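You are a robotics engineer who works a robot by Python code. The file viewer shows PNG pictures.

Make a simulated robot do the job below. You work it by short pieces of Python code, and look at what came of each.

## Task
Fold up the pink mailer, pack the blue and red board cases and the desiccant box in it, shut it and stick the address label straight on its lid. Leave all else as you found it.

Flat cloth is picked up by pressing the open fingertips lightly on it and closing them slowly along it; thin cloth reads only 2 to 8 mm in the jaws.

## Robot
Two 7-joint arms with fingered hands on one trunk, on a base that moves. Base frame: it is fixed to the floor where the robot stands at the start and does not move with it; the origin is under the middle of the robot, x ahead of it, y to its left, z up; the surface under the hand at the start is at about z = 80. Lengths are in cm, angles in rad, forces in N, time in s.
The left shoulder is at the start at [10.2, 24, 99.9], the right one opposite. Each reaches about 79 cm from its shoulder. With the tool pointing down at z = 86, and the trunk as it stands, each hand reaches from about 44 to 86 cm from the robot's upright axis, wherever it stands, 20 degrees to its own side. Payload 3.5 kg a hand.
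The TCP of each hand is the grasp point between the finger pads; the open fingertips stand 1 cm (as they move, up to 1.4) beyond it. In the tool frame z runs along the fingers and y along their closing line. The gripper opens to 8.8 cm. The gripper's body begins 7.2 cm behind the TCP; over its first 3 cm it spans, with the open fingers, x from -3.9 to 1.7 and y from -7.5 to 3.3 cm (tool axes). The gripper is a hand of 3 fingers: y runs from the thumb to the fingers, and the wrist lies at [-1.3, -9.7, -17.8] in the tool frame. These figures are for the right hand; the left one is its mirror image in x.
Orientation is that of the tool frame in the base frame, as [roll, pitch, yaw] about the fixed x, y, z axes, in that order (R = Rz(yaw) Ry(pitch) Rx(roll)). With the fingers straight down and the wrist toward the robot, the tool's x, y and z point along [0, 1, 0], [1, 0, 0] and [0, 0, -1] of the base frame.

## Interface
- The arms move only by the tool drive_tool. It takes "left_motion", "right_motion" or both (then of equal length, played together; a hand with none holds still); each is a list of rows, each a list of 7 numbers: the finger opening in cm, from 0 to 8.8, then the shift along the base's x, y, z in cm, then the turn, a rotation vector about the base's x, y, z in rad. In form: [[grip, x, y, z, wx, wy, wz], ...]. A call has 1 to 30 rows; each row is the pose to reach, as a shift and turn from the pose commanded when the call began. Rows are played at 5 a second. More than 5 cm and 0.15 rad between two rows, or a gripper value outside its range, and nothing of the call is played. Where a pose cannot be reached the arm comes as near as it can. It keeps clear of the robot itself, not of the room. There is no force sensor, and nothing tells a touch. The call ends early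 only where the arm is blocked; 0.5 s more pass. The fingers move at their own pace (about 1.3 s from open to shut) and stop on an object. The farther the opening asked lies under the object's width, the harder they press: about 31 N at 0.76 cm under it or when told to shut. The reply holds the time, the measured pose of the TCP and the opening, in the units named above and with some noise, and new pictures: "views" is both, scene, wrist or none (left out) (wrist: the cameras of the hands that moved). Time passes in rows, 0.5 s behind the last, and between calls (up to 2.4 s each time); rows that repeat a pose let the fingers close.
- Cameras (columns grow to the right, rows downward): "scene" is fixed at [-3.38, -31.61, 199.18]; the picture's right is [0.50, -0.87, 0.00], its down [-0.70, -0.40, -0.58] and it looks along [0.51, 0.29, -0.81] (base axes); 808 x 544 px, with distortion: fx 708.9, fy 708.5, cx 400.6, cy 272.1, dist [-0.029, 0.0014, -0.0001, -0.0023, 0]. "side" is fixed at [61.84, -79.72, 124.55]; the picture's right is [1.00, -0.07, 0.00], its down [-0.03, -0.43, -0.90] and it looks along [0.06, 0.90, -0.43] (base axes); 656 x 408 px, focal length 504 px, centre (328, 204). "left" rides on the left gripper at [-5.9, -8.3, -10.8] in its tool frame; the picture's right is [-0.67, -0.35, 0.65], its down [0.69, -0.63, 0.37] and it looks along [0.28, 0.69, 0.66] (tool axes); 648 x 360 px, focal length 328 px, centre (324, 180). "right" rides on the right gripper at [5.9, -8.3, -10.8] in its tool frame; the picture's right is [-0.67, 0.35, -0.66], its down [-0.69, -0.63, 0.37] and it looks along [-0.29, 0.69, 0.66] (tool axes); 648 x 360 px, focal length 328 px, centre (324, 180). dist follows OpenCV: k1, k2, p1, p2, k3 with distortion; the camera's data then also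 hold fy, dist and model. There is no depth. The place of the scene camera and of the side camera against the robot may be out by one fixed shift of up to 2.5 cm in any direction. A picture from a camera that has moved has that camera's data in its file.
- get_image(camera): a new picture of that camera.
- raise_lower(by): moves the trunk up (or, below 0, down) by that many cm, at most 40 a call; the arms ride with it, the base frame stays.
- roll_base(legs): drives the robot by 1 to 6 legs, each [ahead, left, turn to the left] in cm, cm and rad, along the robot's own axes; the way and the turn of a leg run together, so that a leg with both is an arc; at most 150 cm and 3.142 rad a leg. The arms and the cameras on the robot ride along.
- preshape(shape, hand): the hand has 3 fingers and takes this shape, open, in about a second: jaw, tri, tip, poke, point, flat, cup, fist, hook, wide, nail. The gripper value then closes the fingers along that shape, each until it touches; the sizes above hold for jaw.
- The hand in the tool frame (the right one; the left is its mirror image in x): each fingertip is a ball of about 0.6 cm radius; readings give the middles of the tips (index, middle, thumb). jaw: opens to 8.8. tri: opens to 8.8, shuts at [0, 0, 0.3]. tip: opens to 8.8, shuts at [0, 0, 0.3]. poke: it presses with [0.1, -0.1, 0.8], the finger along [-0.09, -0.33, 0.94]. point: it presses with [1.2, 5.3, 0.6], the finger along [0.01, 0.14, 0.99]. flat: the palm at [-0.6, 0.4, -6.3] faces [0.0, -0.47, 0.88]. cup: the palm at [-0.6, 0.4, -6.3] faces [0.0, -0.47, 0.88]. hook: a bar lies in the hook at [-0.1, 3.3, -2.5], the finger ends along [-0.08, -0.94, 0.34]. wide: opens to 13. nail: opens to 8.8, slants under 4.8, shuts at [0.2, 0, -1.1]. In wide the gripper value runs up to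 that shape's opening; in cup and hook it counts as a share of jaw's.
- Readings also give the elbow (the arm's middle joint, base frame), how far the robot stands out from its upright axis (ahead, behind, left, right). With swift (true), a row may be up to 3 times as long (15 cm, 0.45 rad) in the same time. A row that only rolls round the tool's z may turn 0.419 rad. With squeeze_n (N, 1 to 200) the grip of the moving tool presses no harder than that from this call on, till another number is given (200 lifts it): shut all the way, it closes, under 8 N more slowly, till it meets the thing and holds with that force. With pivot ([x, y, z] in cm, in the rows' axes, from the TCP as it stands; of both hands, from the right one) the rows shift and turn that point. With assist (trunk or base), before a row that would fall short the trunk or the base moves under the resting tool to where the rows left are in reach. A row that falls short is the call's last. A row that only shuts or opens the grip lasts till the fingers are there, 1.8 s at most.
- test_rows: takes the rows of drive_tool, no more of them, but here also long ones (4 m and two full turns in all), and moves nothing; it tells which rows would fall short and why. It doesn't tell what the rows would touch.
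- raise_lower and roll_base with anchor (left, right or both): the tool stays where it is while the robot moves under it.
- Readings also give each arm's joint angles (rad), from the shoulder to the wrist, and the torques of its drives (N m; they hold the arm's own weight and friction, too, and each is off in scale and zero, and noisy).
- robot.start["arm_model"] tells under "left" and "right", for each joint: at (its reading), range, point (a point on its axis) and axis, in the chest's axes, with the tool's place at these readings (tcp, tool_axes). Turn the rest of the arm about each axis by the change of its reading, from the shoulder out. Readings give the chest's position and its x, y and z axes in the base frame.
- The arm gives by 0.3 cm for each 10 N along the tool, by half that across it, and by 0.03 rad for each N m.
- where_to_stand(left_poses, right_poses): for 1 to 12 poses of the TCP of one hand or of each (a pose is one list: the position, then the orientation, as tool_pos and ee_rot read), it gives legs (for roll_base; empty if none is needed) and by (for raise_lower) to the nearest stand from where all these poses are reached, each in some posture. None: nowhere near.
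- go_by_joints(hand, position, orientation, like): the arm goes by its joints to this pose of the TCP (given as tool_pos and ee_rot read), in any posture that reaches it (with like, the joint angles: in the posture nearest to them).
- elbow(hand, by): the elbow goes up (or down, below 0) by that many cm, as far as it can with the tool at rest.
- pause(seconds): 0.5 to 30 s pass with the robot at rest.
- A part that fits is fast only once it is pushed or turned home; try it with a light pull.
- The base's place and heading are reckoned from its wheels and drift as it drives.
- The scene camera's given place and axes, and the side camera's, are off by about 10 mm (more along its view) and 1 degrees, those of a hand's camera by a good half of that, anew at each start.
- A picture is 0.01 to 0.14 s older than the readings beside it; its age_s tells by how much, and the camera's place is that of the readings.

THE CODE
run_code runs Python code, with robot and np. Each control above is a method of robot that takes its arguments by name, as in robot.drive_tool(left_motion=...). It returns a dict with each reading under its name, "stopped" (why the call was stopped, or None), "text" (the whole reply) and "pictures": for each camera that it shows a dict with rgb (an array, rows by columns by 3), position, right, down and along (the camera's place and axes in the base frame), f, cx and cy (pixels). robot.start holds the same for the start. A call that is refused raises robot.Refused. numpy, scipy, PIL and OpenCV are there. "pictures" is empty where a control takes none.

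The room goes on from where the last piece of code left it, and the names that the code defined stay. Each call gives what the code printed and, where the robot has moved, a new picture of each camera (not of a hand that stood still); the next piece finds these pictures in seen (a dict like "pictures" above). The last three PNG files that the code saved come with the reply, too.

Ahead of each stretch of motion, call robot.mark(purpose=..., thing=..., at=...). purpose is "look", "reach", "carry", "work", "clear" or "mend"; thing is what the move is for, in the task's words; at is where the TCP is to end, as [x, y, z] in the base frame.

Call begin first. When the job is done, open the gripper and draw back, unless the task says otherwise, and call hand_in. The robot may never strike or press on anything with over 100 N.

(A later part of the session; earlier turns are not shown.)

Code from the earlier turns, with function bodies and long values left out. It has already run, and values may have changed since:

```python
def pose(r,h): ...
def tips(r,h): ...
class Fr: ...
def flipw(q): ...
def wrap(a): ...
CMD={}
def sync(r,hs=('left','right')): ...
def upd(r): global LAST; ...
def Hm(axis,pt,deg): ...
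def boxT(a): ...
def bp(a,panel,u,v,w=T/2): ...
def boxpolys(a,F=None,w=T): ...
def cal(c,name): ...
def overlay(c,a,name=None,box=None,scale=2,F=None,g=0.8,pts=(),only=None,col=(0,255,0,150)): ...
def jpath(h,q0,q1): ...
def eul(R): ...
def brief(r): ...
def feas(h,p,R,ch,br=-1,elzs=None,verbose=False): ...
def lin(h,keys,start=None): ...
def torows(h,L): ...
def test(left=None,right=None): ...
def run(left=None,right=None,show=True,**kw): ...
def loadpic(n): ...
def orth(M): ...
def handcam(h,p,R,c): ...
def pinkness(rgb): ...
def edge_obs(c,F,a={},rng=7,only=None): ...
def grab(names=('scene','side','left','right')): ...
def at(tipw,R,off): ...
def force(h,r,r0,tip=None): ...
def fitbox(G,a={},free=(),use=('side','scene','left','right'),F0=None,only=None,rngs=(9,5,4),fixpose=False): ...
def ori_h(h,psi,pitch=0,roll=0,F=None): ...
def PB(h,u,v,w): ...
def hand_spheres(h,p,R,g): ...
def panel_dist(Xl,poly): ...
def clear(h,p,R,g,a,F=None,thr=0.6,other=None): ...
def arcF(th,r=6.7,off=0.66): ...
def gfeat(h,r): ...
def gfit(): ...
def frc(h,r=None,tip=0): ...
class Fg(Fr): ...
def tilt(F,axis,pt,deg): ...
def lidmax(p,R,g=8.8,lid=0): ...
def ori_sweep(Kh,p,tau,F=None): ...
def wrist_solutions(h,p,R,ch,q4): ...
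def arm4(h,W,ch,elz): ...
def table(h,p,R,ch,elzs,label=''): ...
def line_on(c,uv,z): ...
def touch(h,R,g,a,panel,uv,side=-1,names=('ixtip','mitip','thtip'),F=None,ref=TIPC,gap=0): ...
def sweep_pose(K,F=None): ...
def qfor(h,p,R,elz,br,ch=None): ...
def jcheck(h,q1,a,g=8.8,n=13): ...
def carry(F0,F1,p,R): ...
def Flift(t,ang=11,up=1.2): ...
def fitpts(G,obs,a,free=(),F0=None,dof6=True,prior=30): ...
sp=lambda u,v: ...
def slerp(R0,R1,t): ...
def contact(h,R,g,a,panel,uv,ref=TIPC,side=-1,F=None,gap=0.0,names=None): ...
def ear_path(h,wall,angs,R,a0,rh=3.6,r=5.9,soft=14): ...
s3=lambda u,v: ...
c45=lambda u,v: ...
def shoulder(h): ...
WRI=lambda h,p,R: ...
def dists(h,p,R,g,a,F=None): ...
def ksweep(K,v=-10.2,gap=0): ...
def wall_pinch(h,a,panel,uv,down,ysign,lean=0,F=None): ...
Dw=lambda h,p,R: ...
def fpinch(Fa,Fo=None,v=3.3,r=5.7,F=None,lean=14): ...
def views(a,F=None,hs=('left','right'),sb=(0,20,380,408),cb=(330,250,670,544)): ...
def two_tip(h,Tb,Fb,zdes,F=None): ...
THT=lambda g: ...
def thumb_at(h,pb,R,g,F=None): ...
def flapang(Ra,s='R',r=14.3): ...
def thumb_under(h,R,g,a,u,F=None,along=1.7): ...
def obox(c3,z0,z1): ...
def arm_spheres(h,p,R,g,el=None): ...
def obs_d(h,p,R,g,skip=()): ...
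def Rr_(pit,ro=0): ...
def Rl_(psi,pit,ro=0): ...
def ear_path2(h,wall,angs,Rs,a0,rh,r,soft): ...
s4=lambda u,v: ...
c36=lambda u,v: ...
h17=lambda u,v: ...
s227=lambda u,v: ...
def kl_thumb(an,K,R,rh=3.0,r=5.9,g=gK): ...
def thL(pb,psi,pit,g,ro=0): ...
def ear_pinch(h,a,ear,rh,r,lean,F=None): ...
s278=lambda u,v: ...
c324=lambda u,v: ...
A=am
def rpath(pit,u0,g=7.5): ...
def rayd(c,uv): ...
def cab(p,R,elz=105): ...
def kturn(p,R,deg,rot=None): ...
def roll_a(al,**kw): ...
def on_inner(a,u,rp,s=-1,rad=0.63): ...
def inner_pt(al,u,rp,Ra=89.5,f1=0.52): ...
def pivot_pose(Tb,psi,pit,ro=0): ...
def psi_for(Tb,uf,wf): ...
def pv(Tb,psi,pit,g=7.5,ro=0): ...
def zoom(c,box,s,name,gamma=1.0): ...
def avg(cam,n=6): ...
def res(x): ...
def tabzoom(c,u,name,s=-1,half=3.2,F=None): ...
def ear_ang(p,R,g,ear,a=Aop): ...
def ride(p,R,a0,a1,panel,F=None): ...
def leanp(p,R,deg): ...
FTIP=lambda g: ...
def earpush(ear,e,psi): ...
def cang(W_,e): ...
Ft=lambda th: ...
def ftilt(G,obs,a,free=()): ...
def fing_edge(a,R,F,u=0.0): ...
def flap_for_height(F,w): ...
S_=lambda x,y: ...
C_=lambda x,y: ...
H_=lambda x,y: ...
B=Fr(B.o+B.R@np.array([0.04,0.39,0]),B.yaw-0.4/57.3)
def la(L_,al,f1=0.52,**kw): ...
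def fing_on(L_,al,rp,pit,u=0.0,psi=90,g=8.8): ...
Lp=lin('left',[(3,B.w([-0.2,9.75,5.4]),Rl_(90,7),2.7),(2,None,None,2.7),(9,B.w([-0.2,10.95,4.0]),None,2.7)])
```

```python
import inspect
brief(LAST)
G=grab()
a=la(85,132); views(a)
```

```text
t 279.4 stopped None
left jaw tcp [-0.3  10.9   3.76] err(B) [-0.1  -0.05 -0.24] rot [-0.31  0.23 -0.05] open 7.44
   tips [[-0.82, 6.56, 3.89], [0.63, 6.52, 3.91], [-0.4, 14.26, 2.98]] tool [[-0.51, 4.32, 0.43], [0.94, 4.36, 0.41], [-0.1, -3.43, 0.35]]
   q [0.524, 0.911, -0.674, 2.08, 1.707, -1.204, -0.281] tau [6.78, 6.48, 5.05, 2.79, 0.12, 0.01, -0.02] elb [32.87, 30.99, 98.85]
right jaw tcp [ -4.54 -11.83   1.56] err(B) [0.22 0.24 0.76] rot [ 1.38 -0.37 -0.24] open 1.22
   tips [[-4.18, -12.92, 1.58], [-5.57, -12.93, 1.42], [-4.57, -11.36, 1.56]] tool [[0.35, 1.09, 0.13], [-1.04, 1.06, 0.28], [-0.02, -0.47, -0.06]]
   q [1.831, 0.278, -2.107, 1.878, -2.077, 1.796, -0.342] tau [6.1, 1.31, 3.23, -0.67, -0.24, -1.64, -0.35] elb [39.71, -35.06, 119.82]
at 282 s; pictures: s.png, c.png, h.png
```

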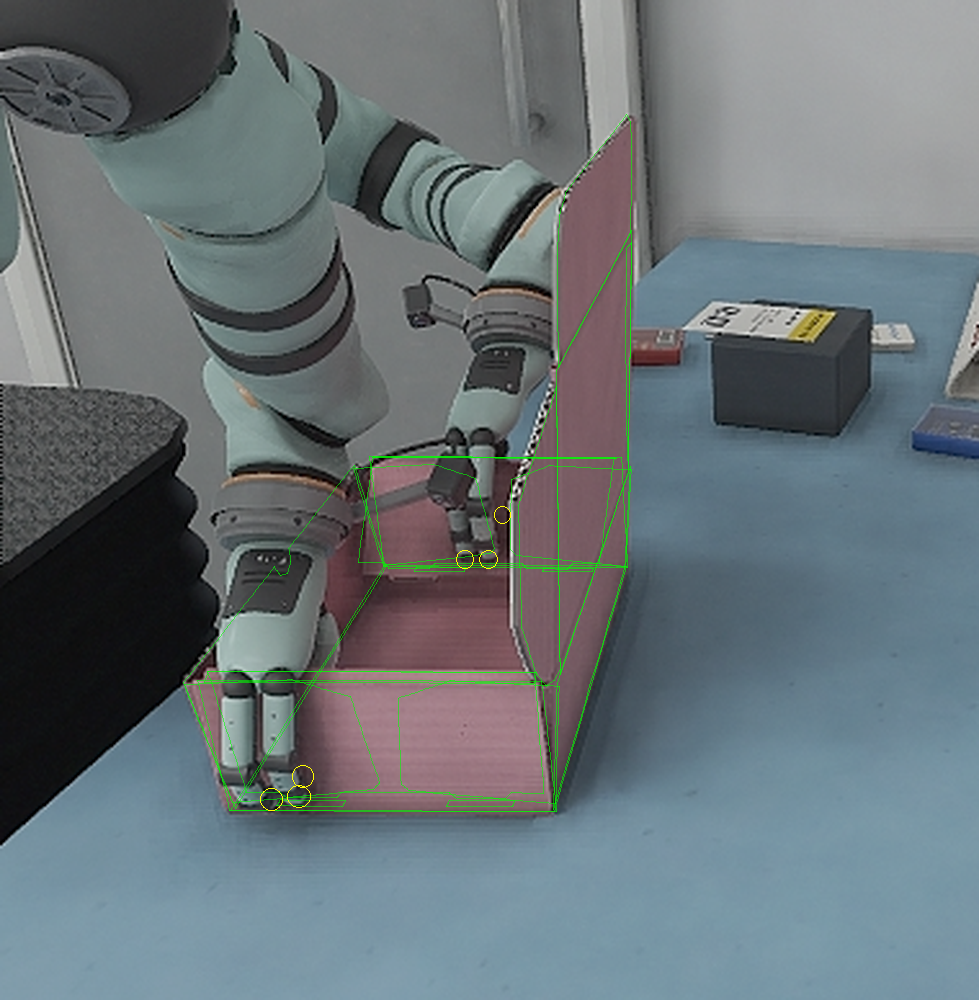

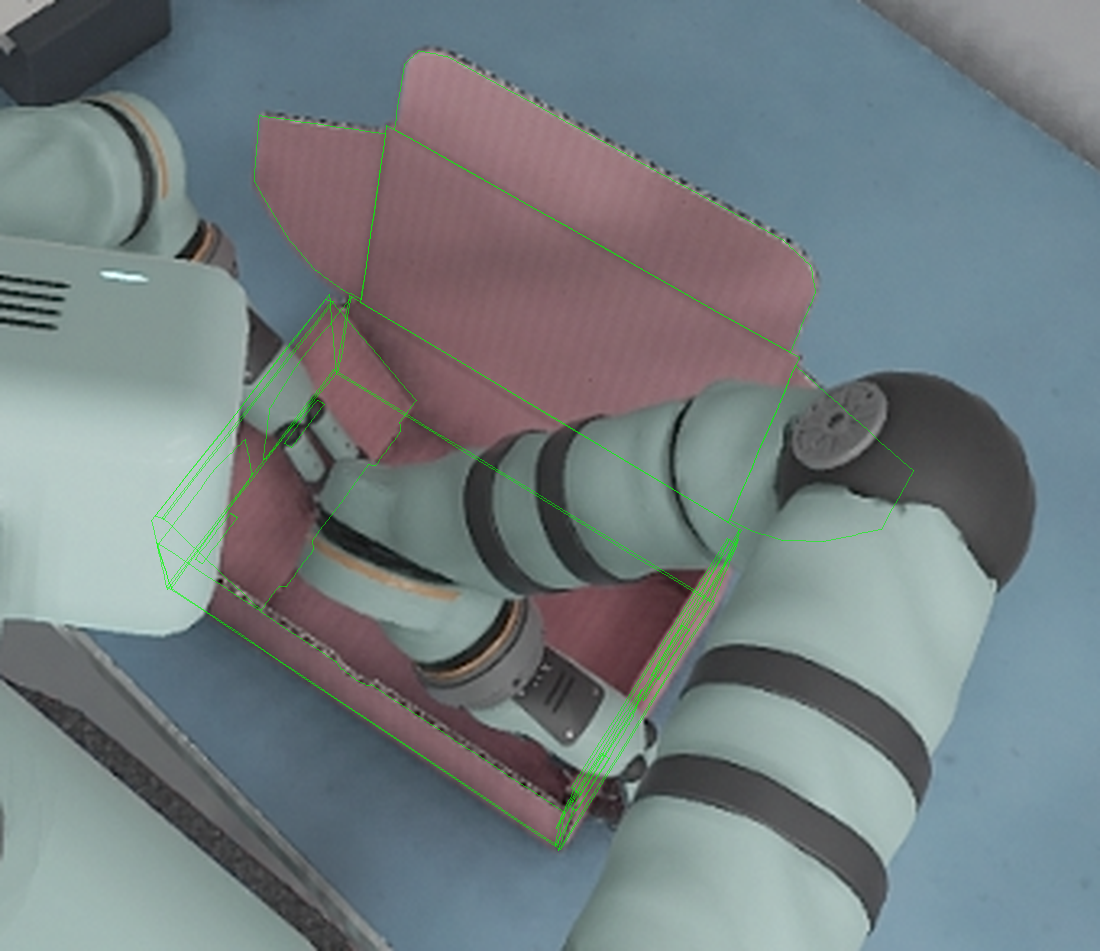

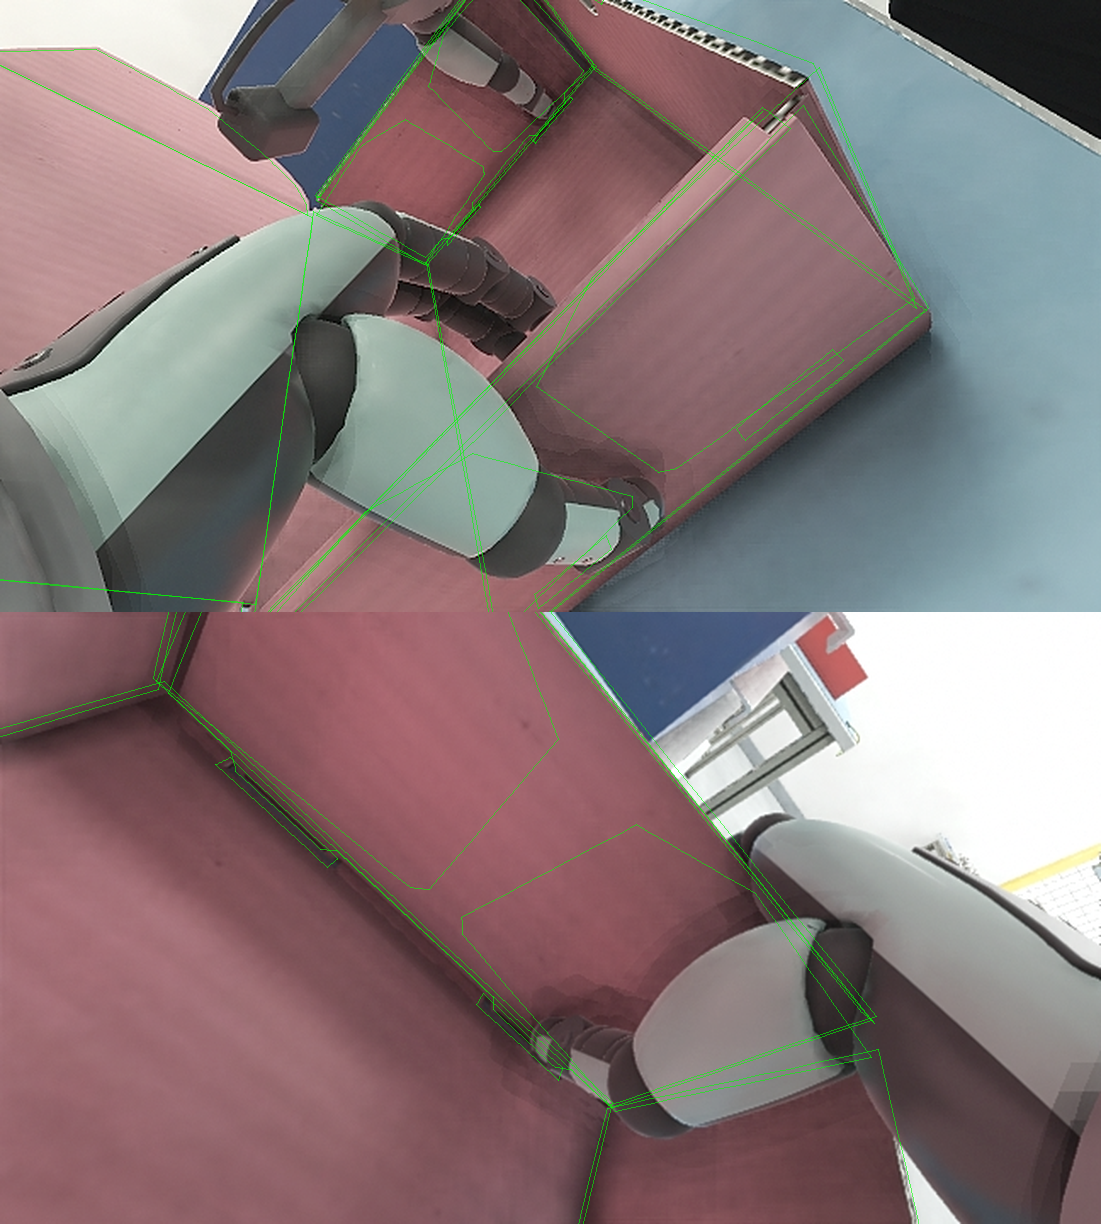

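```python
R=Rl_(90,7)
print(B.l(CMD['left'][0]))
Lp=lin('left',[(1,B.w([-0.2,10.35,4.7]),R,2.7),(1,B.w([-0.2,9.8,5.3]),R,0),(1,B.w([-0.2,9.35,5.6]),R,0),(2,None,None,0)])
for p,R_,g in Lp[-1:]: print(clear('left',p,R_,7.4,la(90,115),other=(*pose(LAST,'right'),1.2)))
robot.mark(purpose='work',thing='left side wall of the pink mailer',at=list(Lp[-1][0]))
r=run(Lp,None,squeeze_n=200)
print(frc('left',tip=None),frc('right',tip=None))
G=grab(); views(la(90,140))
```

```text
[-0.2  10.95  4.  ]
['L:th1 0.03', 'L1:th1 0.05', 'L2:ixtip 0.04']
NOTE ["left joints allow a turn about the tool's z of: [2.793, -1.571]"]
t 283.5 stopped None
left jaw tcp [-0.1   9.79  5.22] err(B) [ 0.1   0.44 -0.38] rot [ 0.32 -0.   -0.05] open 3.82
   tips [[-0.63, 7.53, 5.17], [0.85, 7.44, 5.34], [0.07, 12.68, 4.58]] tool [[-0.53, 2.24, 0.31], [0.95, 2.35, 0.16], [0.16, -2.94, 0.3]]
   q [0.578, 0.899, -0.693, 2.105, 1.689, -1.229, -0.197] tau [10.95, -1.16, 5.55, 7.02, 1.98, 3.11, 0.28] elb [33.87, 30.12, 99.39]
right jaw tcp [ -4.54 -11.9    1.56] err(B) [0.23 0.17 0.76] rot [ 1.73 -0.42 -0.47] open 1.22
   tips [[-4.18, -12.99, 1.57], [-5.56, -13.0, 1.41], [-4.56, -11.42, 1.56]] tool [[0.35, 1.09, 0.13], [-1.04, 1.06, 0.28], [-0.02, -0.47, -0.06]]
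   q [1.829, 0.29, -2.107, 1.888, -2.082, 1.789, -0.335] tau [6.89, -0.33, 6.4, -1.21, -0.82, -2.69, -0.44] elb [40.38, -35.41, 119.66]
[ 1.8  16.29 -4.64] [-0.36 -9.67 17.01]
at 284 s; pictures: scene, left, side, s.png, c.png, h.png
```

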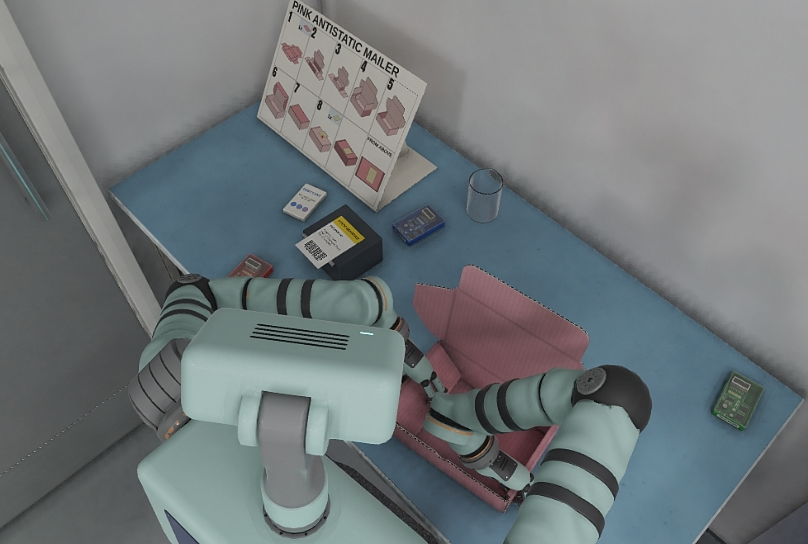

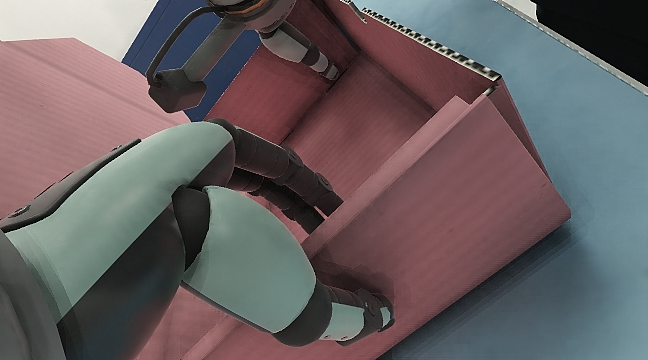

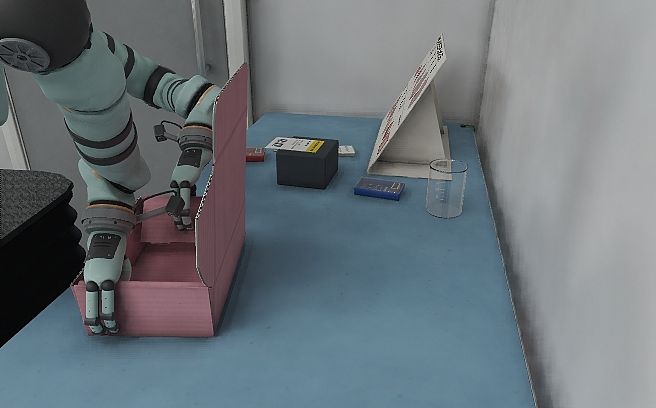

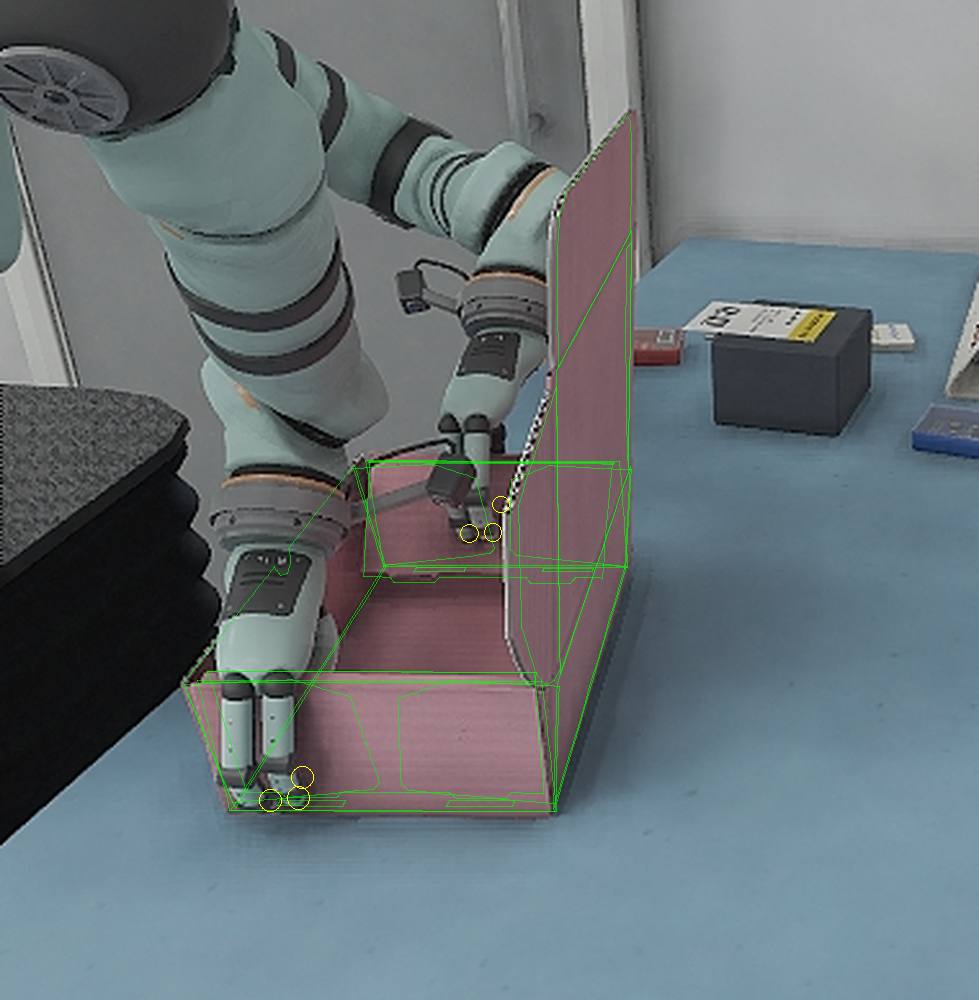

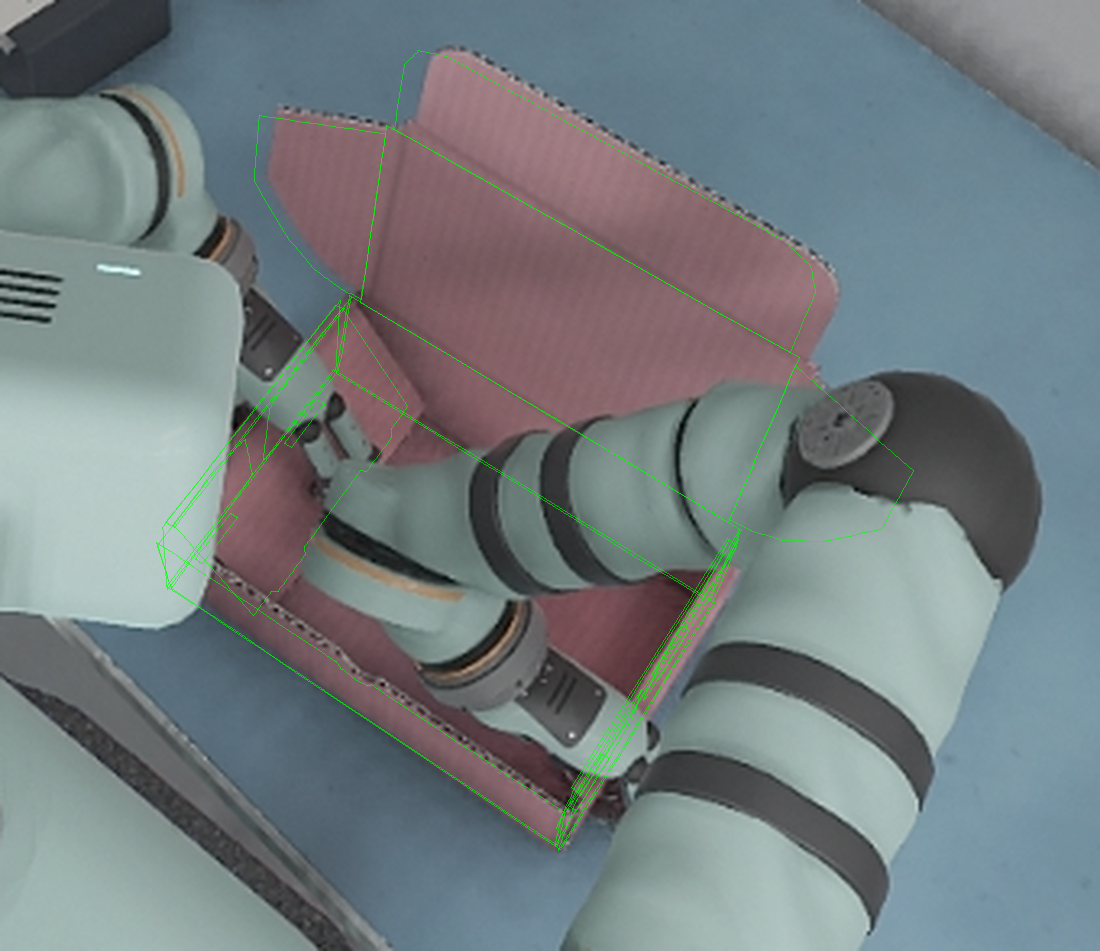

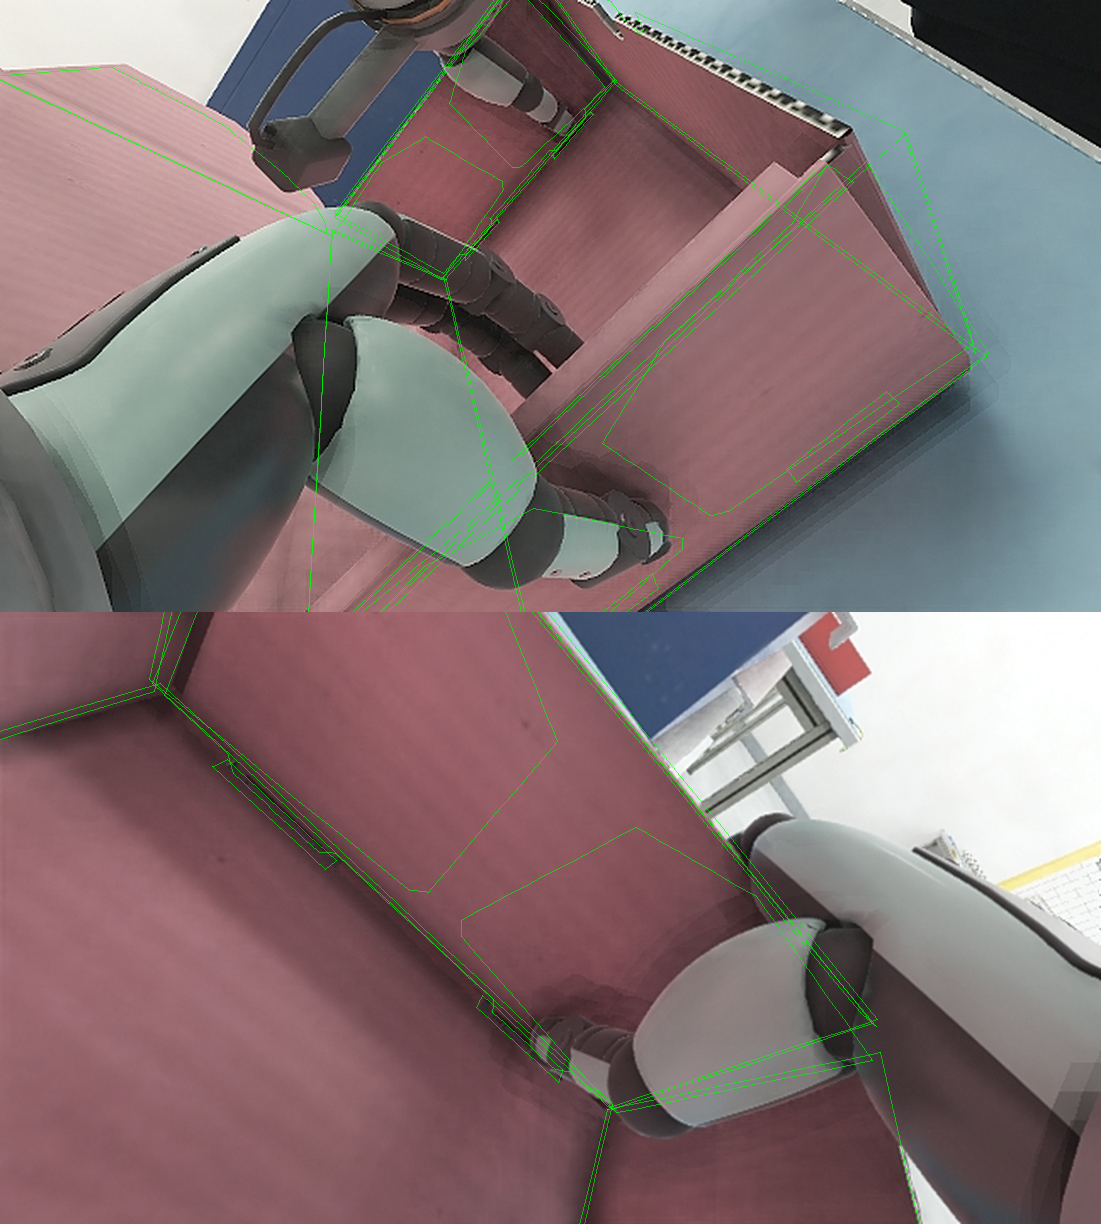

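```python
R=Rl_(90,8)
Lp=lin('left',[(1,B.w([-0.2,9.9,5.2]),R,0),(2,B.w([-0.2,10.6,4.5]),R,0),(1,B.w([-0.2,10.9,4.2]),R,2.4),(1,B.w([-0.2,11.1,3.9]),R,2.4)])
robot.mark(purpose='work',thing='left side wall of the pink mailer',at=list(Lp[-1][0]))
r=run(Lp,None)
print(frc('left',tip=None),frc('right',tip=None))
G=grab(); views(la(90,155))
```

```text
NOTE ["left joints allow a turn about the tool's z of: [2.793, -1.571]"]
t 285.0 stopped None
left jaw tcp [-0.26 11.17  4.07] err(B) [-0.06  0.07  0.17] rot [ 0.23 -0.11 -0.05] open 2.4
   tips [[-0.78, 9.64, 4.16], [0.61, 9.47, 4.13], [-0.0, 12.78, 3.59]] tool [[-0.51, 1.52, 0.12], [0.88, 1.69, 0.17], [0.26, -1.67, 0.26]]
   q [0.517, 0.923, -0.667, 2.082, 1.717, -1.189, -0.302] tau [6.66, 2.21, 2.42, 3.7, 0.91, 0.79, 0.16] elb [32.52, 31.18, 98.86]
right jaw tcp [ -4.78 -11.98   1.4 ] err(B) [-0.02  0.09  0.6 ] rot [ 0.8   0.25 -0.59] open 1.0
   tips [[-3.93, -13.01, 1.33], [-5.6, -13.03, 1.29], [-4.62, -11.51, 1.32]] tool [[0.84, 1.02, 0.21], [-0.83, 1.02, 0.26], [0.17, -0.47, 0.02]]
   q [1.829, 0.276, -2.11, 1.871, -2.068, 1.803, -0.356] tau [7.84, 0.65, 5.04, -2.62, -1.48, -2.48, -0.21] elb [39.97, -34.92, 119.41]
[2.39 9.11 6.16] [-4.7  -6.47 17.33]
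at 285 s; pictures: scene, left, side, s.png, c.png, h.png
```

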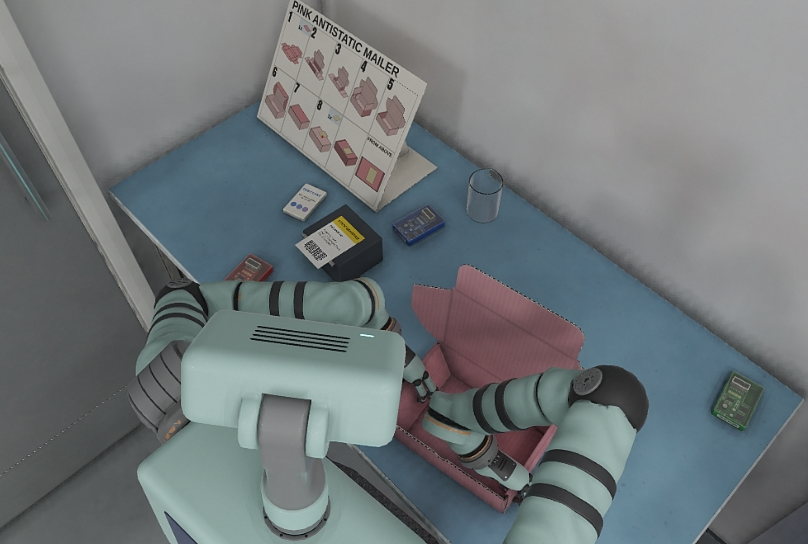

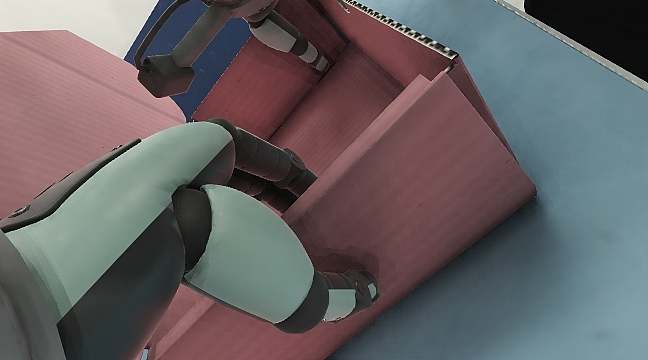

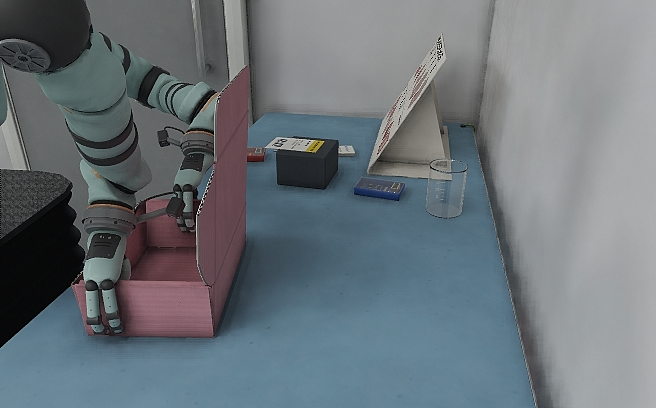

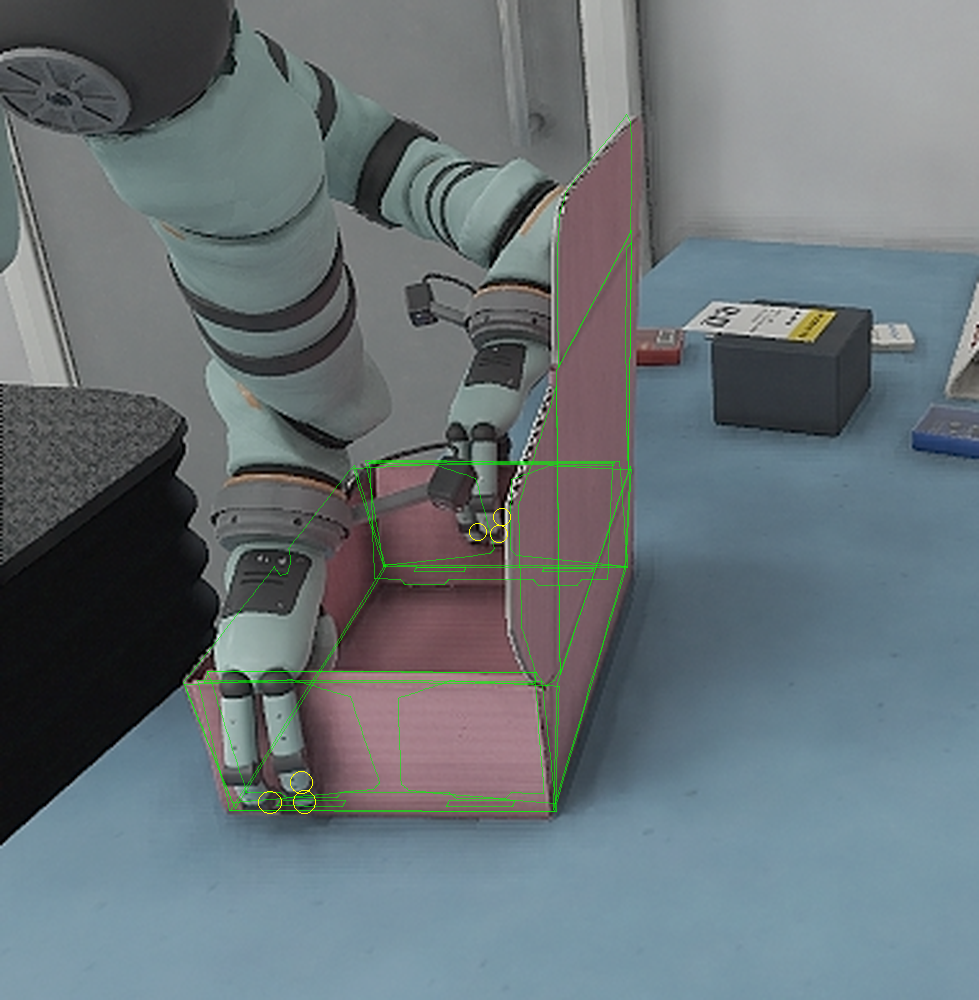

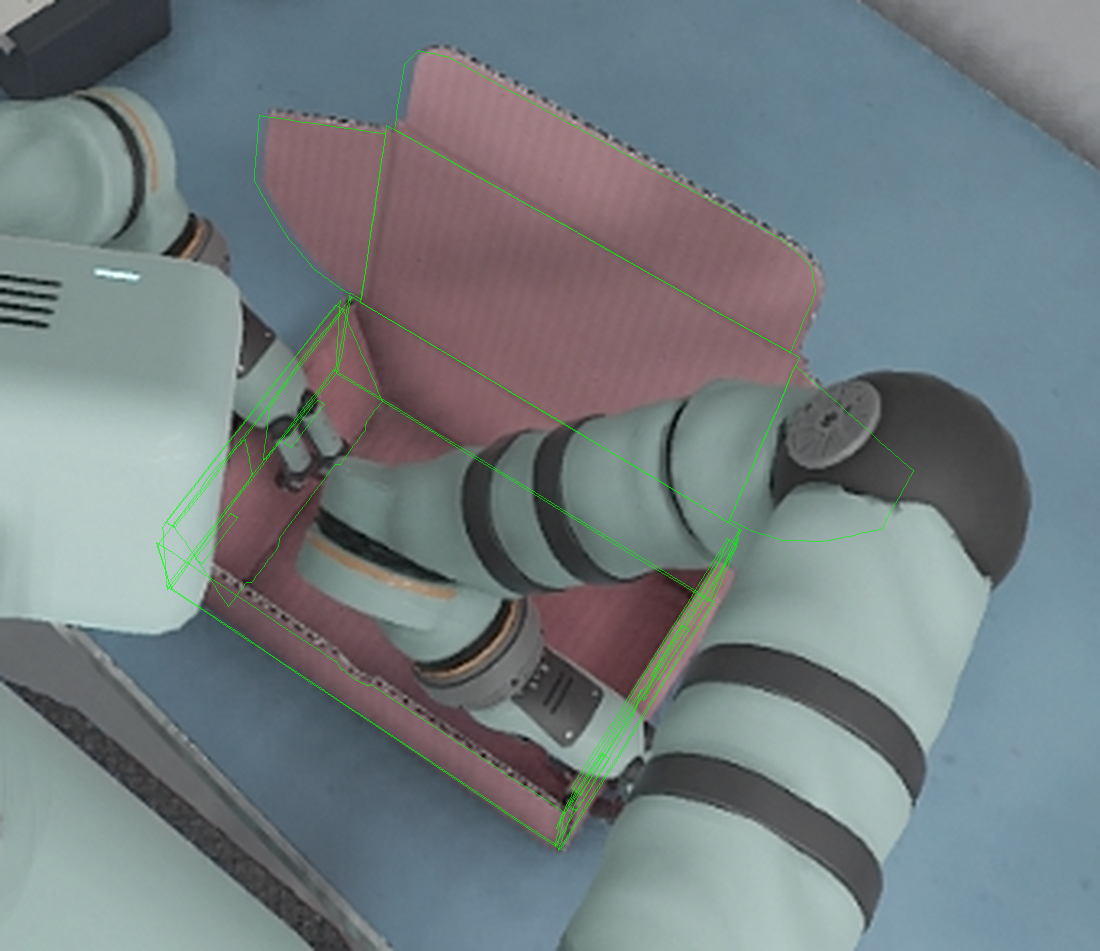

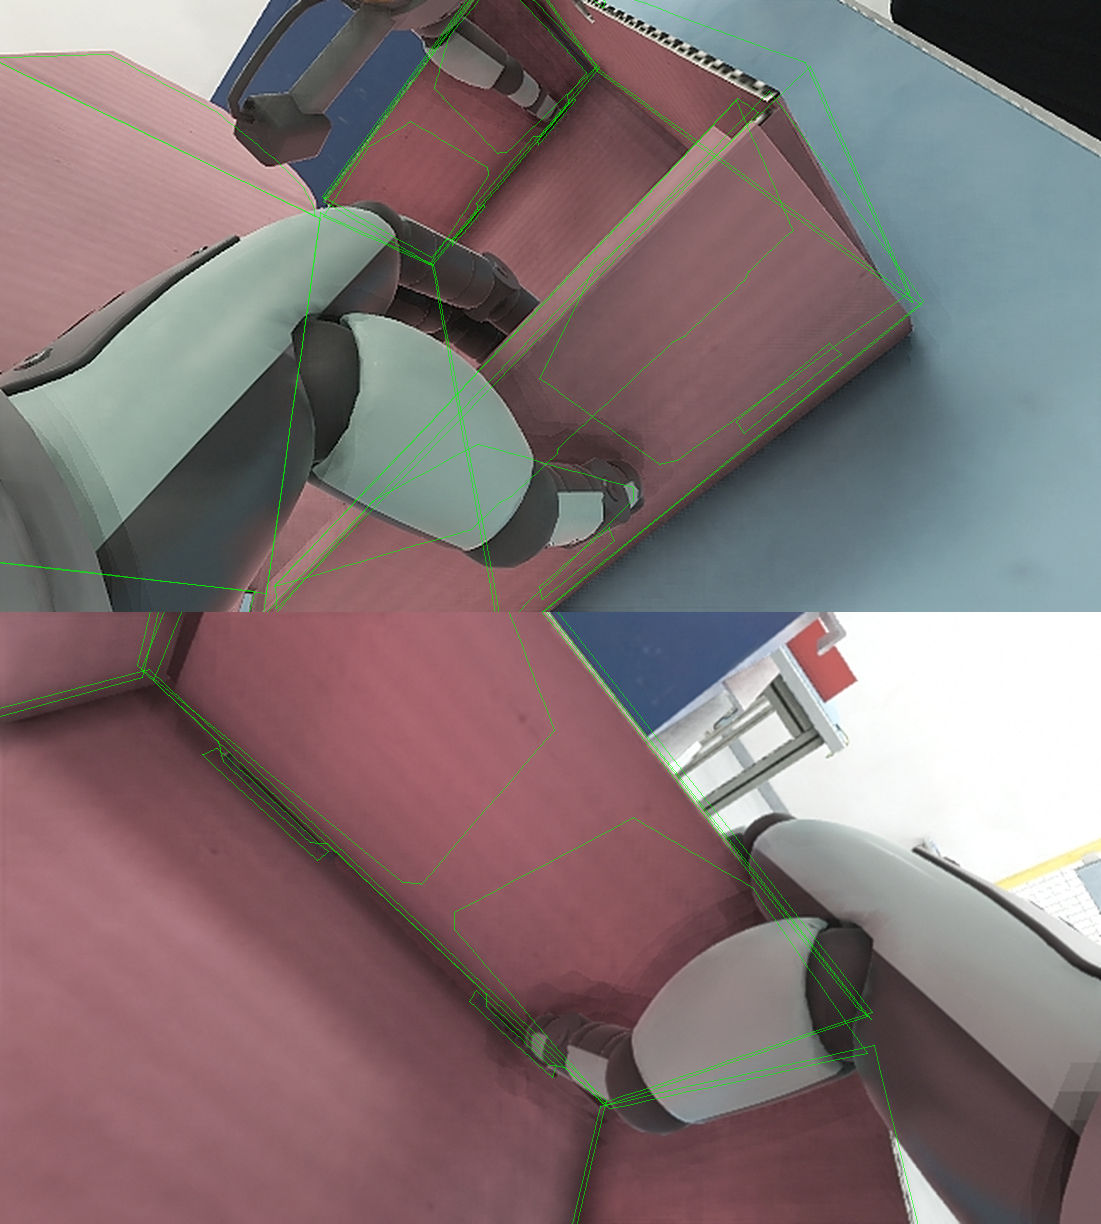

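```python
a=la(90,155); a['R1']=80; a['R2']=100
F2,a2=fitbox(G,a,free=('F','K','lid','WL','WR','L','L2'),only=('F','K','lid','WL','WR','flap','L','L2','R'))
print(F2.o,F2.yaw)
c=avg('right',6); tabzoom(c,4.25,'t1.png'); 
c2=avg('left',6); zoom(c2,(220,0,380,130),6,'t2.png',0.6)
c3=avg('side',6); zoom(c3,(60,180,260,350),5,'t3.png',0.6)
```

```text
n 59 rms 0.31 shift [ 0.13 -0.09 -1.39] {'F': 83.0, 'K': 84.5, 'lid': 0.5, 'WL': 11.4, 'WR': 1.2, 'L': 90.0, 'L2': 74.4}
[ 44.42 -16.64  80.11] -0.10240970177142139
at 285 s; pictures: t1.png, t2.png, t3.png
```

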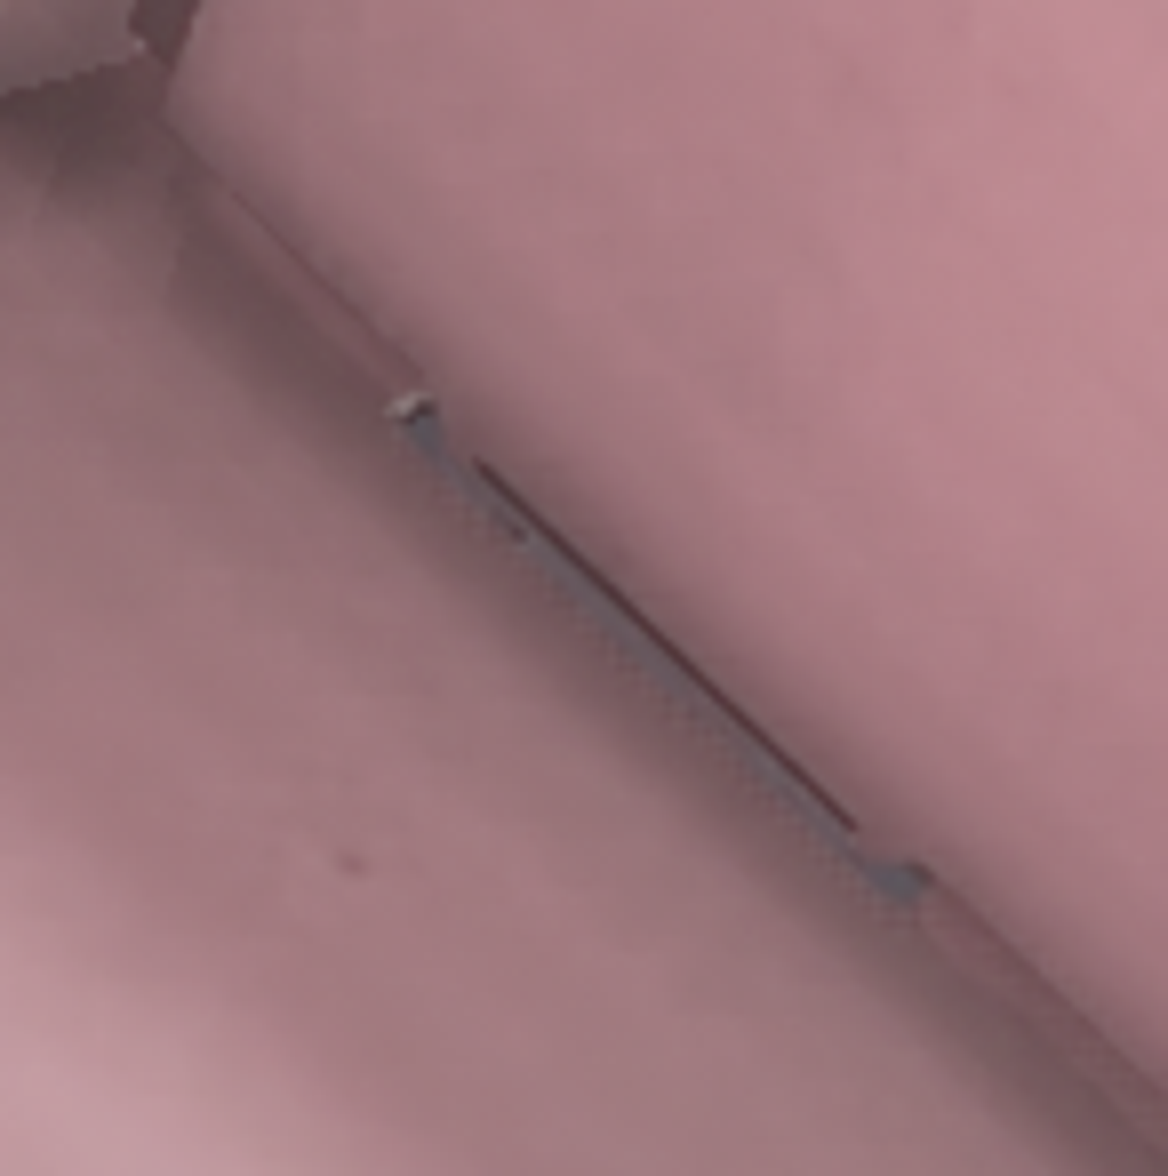

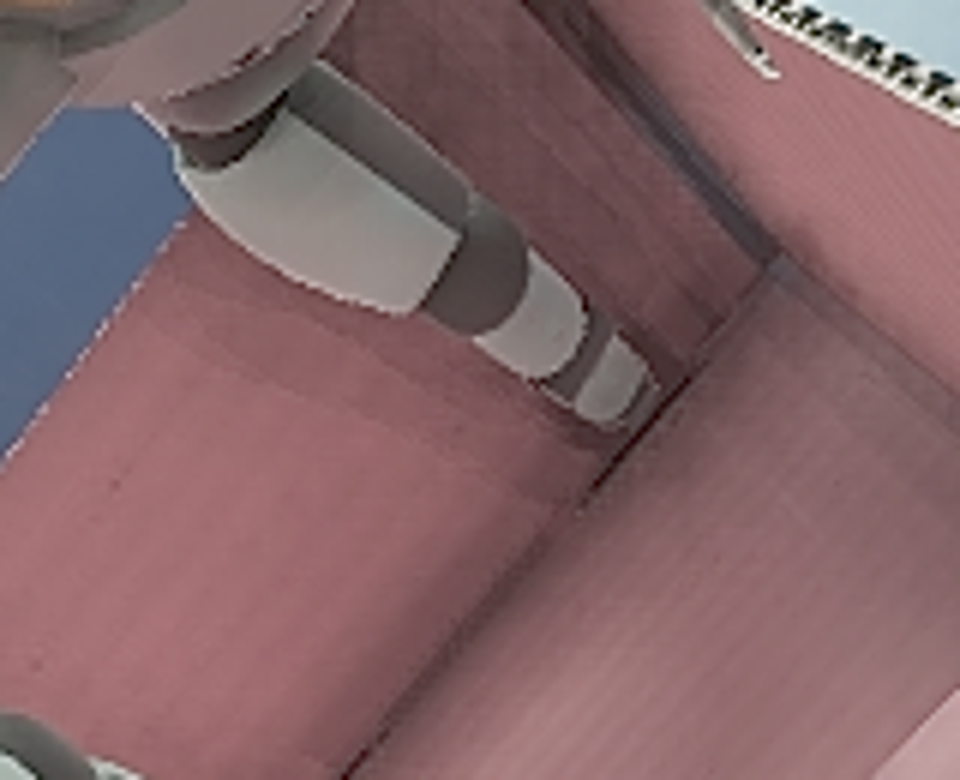

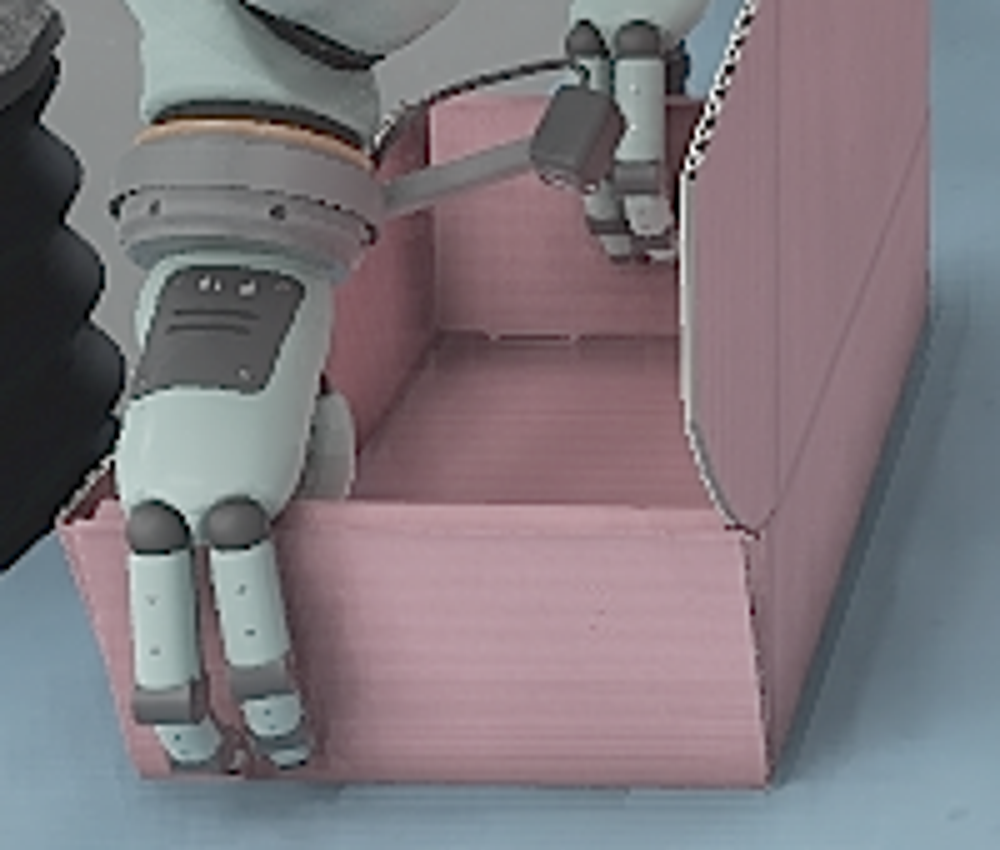

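```python
B_old=B
B=Fr(F2.o+B.R@np.array([0,-0.1,0]),(F2.yaw*2+B.yaw)/3); A.update({k:a2[k] for k in('K','lid','WL','WR')})
print(B.l(tips(LAST,'left')),B.l(tips(LAST,'right')),B.l(CMD['left'][0]))
R=Rl_(90,9)
Lp=lin('left',[(1,B.w([-0.3,11.5,3.2]),R,2.5),(2,B.w([-0.3,11.5,1.9]),R,2.5),(1,B.w([-0.3,11.5,1.3]),R,2.5)])
Lp=[(p,R_,2.4) for p,R_,g in Lp]
for p,R_,g in Lp[-2:]: print(clear('left',p,R_,g,la(90,166,0.48),other=(*pose(LAST,'right'),1.2)))
robot.mark(purpose='work',thing='left side wall of the pink mailer',at=list(Lp[-1][0]))
r=run(Lp,None)
print(frc('left',tip=None),frc('right',tip=None))
G=grab(); views(la(90,165,0.48))
```

```text
[[-1.07  9.81  4.16]
 [ 0.32  9.66  4.13]
 [-0.35 12.96  3.59]] [[ -3.86 -12.89   1.33]
 [ -5.53 -12.94   1.29]
 [ -4.57 -11.41   1.32]] [-0.52 11.28  3.9 ]
['FL:thtip 0.56', 'L:thtip 0.25', 'L1:palm 0.40', 'L2:ixtip -0.16']
['table:thtip 0.11', 'base:thtip 0.46', 'L:palm 0.10', 'L1:palm -0.06', 'L2:ixtip -0.31']
NOTE ["left joints allow a turn about the tool's z of: [2.793, -1.745]"]
t 286.7 stopped None
left jaw tcp [-0.24 11.45  1.43] err(B) [ 0.06 -0.05  0.13] rot [ 0.08 -0.11 -0.21] open 2.69
   tips [[-0.73, 9.63, 1.56], [0.65, 9.52, 1.52], [-0.31, 13.01, 0.95]] tool [[-0.49, 1.82, 0.15], [0.89, 1.92, 0.21], [-0.08, -1.61, 0.23]]
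   q [0.473, 0.874, -0.658, 2.009, 1.728, -1.185, -0.417] tau [5.14, 4.2, 2.92, 1.79, -0.2, 0.03, -0.1] elb [31.6, 30.65, 97.4]
right jaw tcp [ -4.72 -11.86   1.4 ] err(B) [-0.01  0.1   0.6 ] rot [ 0.62  0.32 -0.53] open 0.99
   tips [[-3.85, -12.88, 1.33], [-5.52, -12.93, 1.29], [-4.56, -11.39, 1.31]] tool [[0.84, 1.02, 0.21], [-0.83, 1.02, 0.26], [0.17, -0.47, 0.02]]
   q [1.831, 0.274, -2.11, 1.868, -2.065, 1.805, -0.36] tau [7.74, 1.92, 4.86, -1.69, -1.17, -2.34, -0.17] elb [39.96, -34.85, 119.52]
[-1.41  5.35  9.65] [-3.57 -5.62 16.86]
at 287 s; pictures: scene, left, side, s.png, c.png, h.png
```

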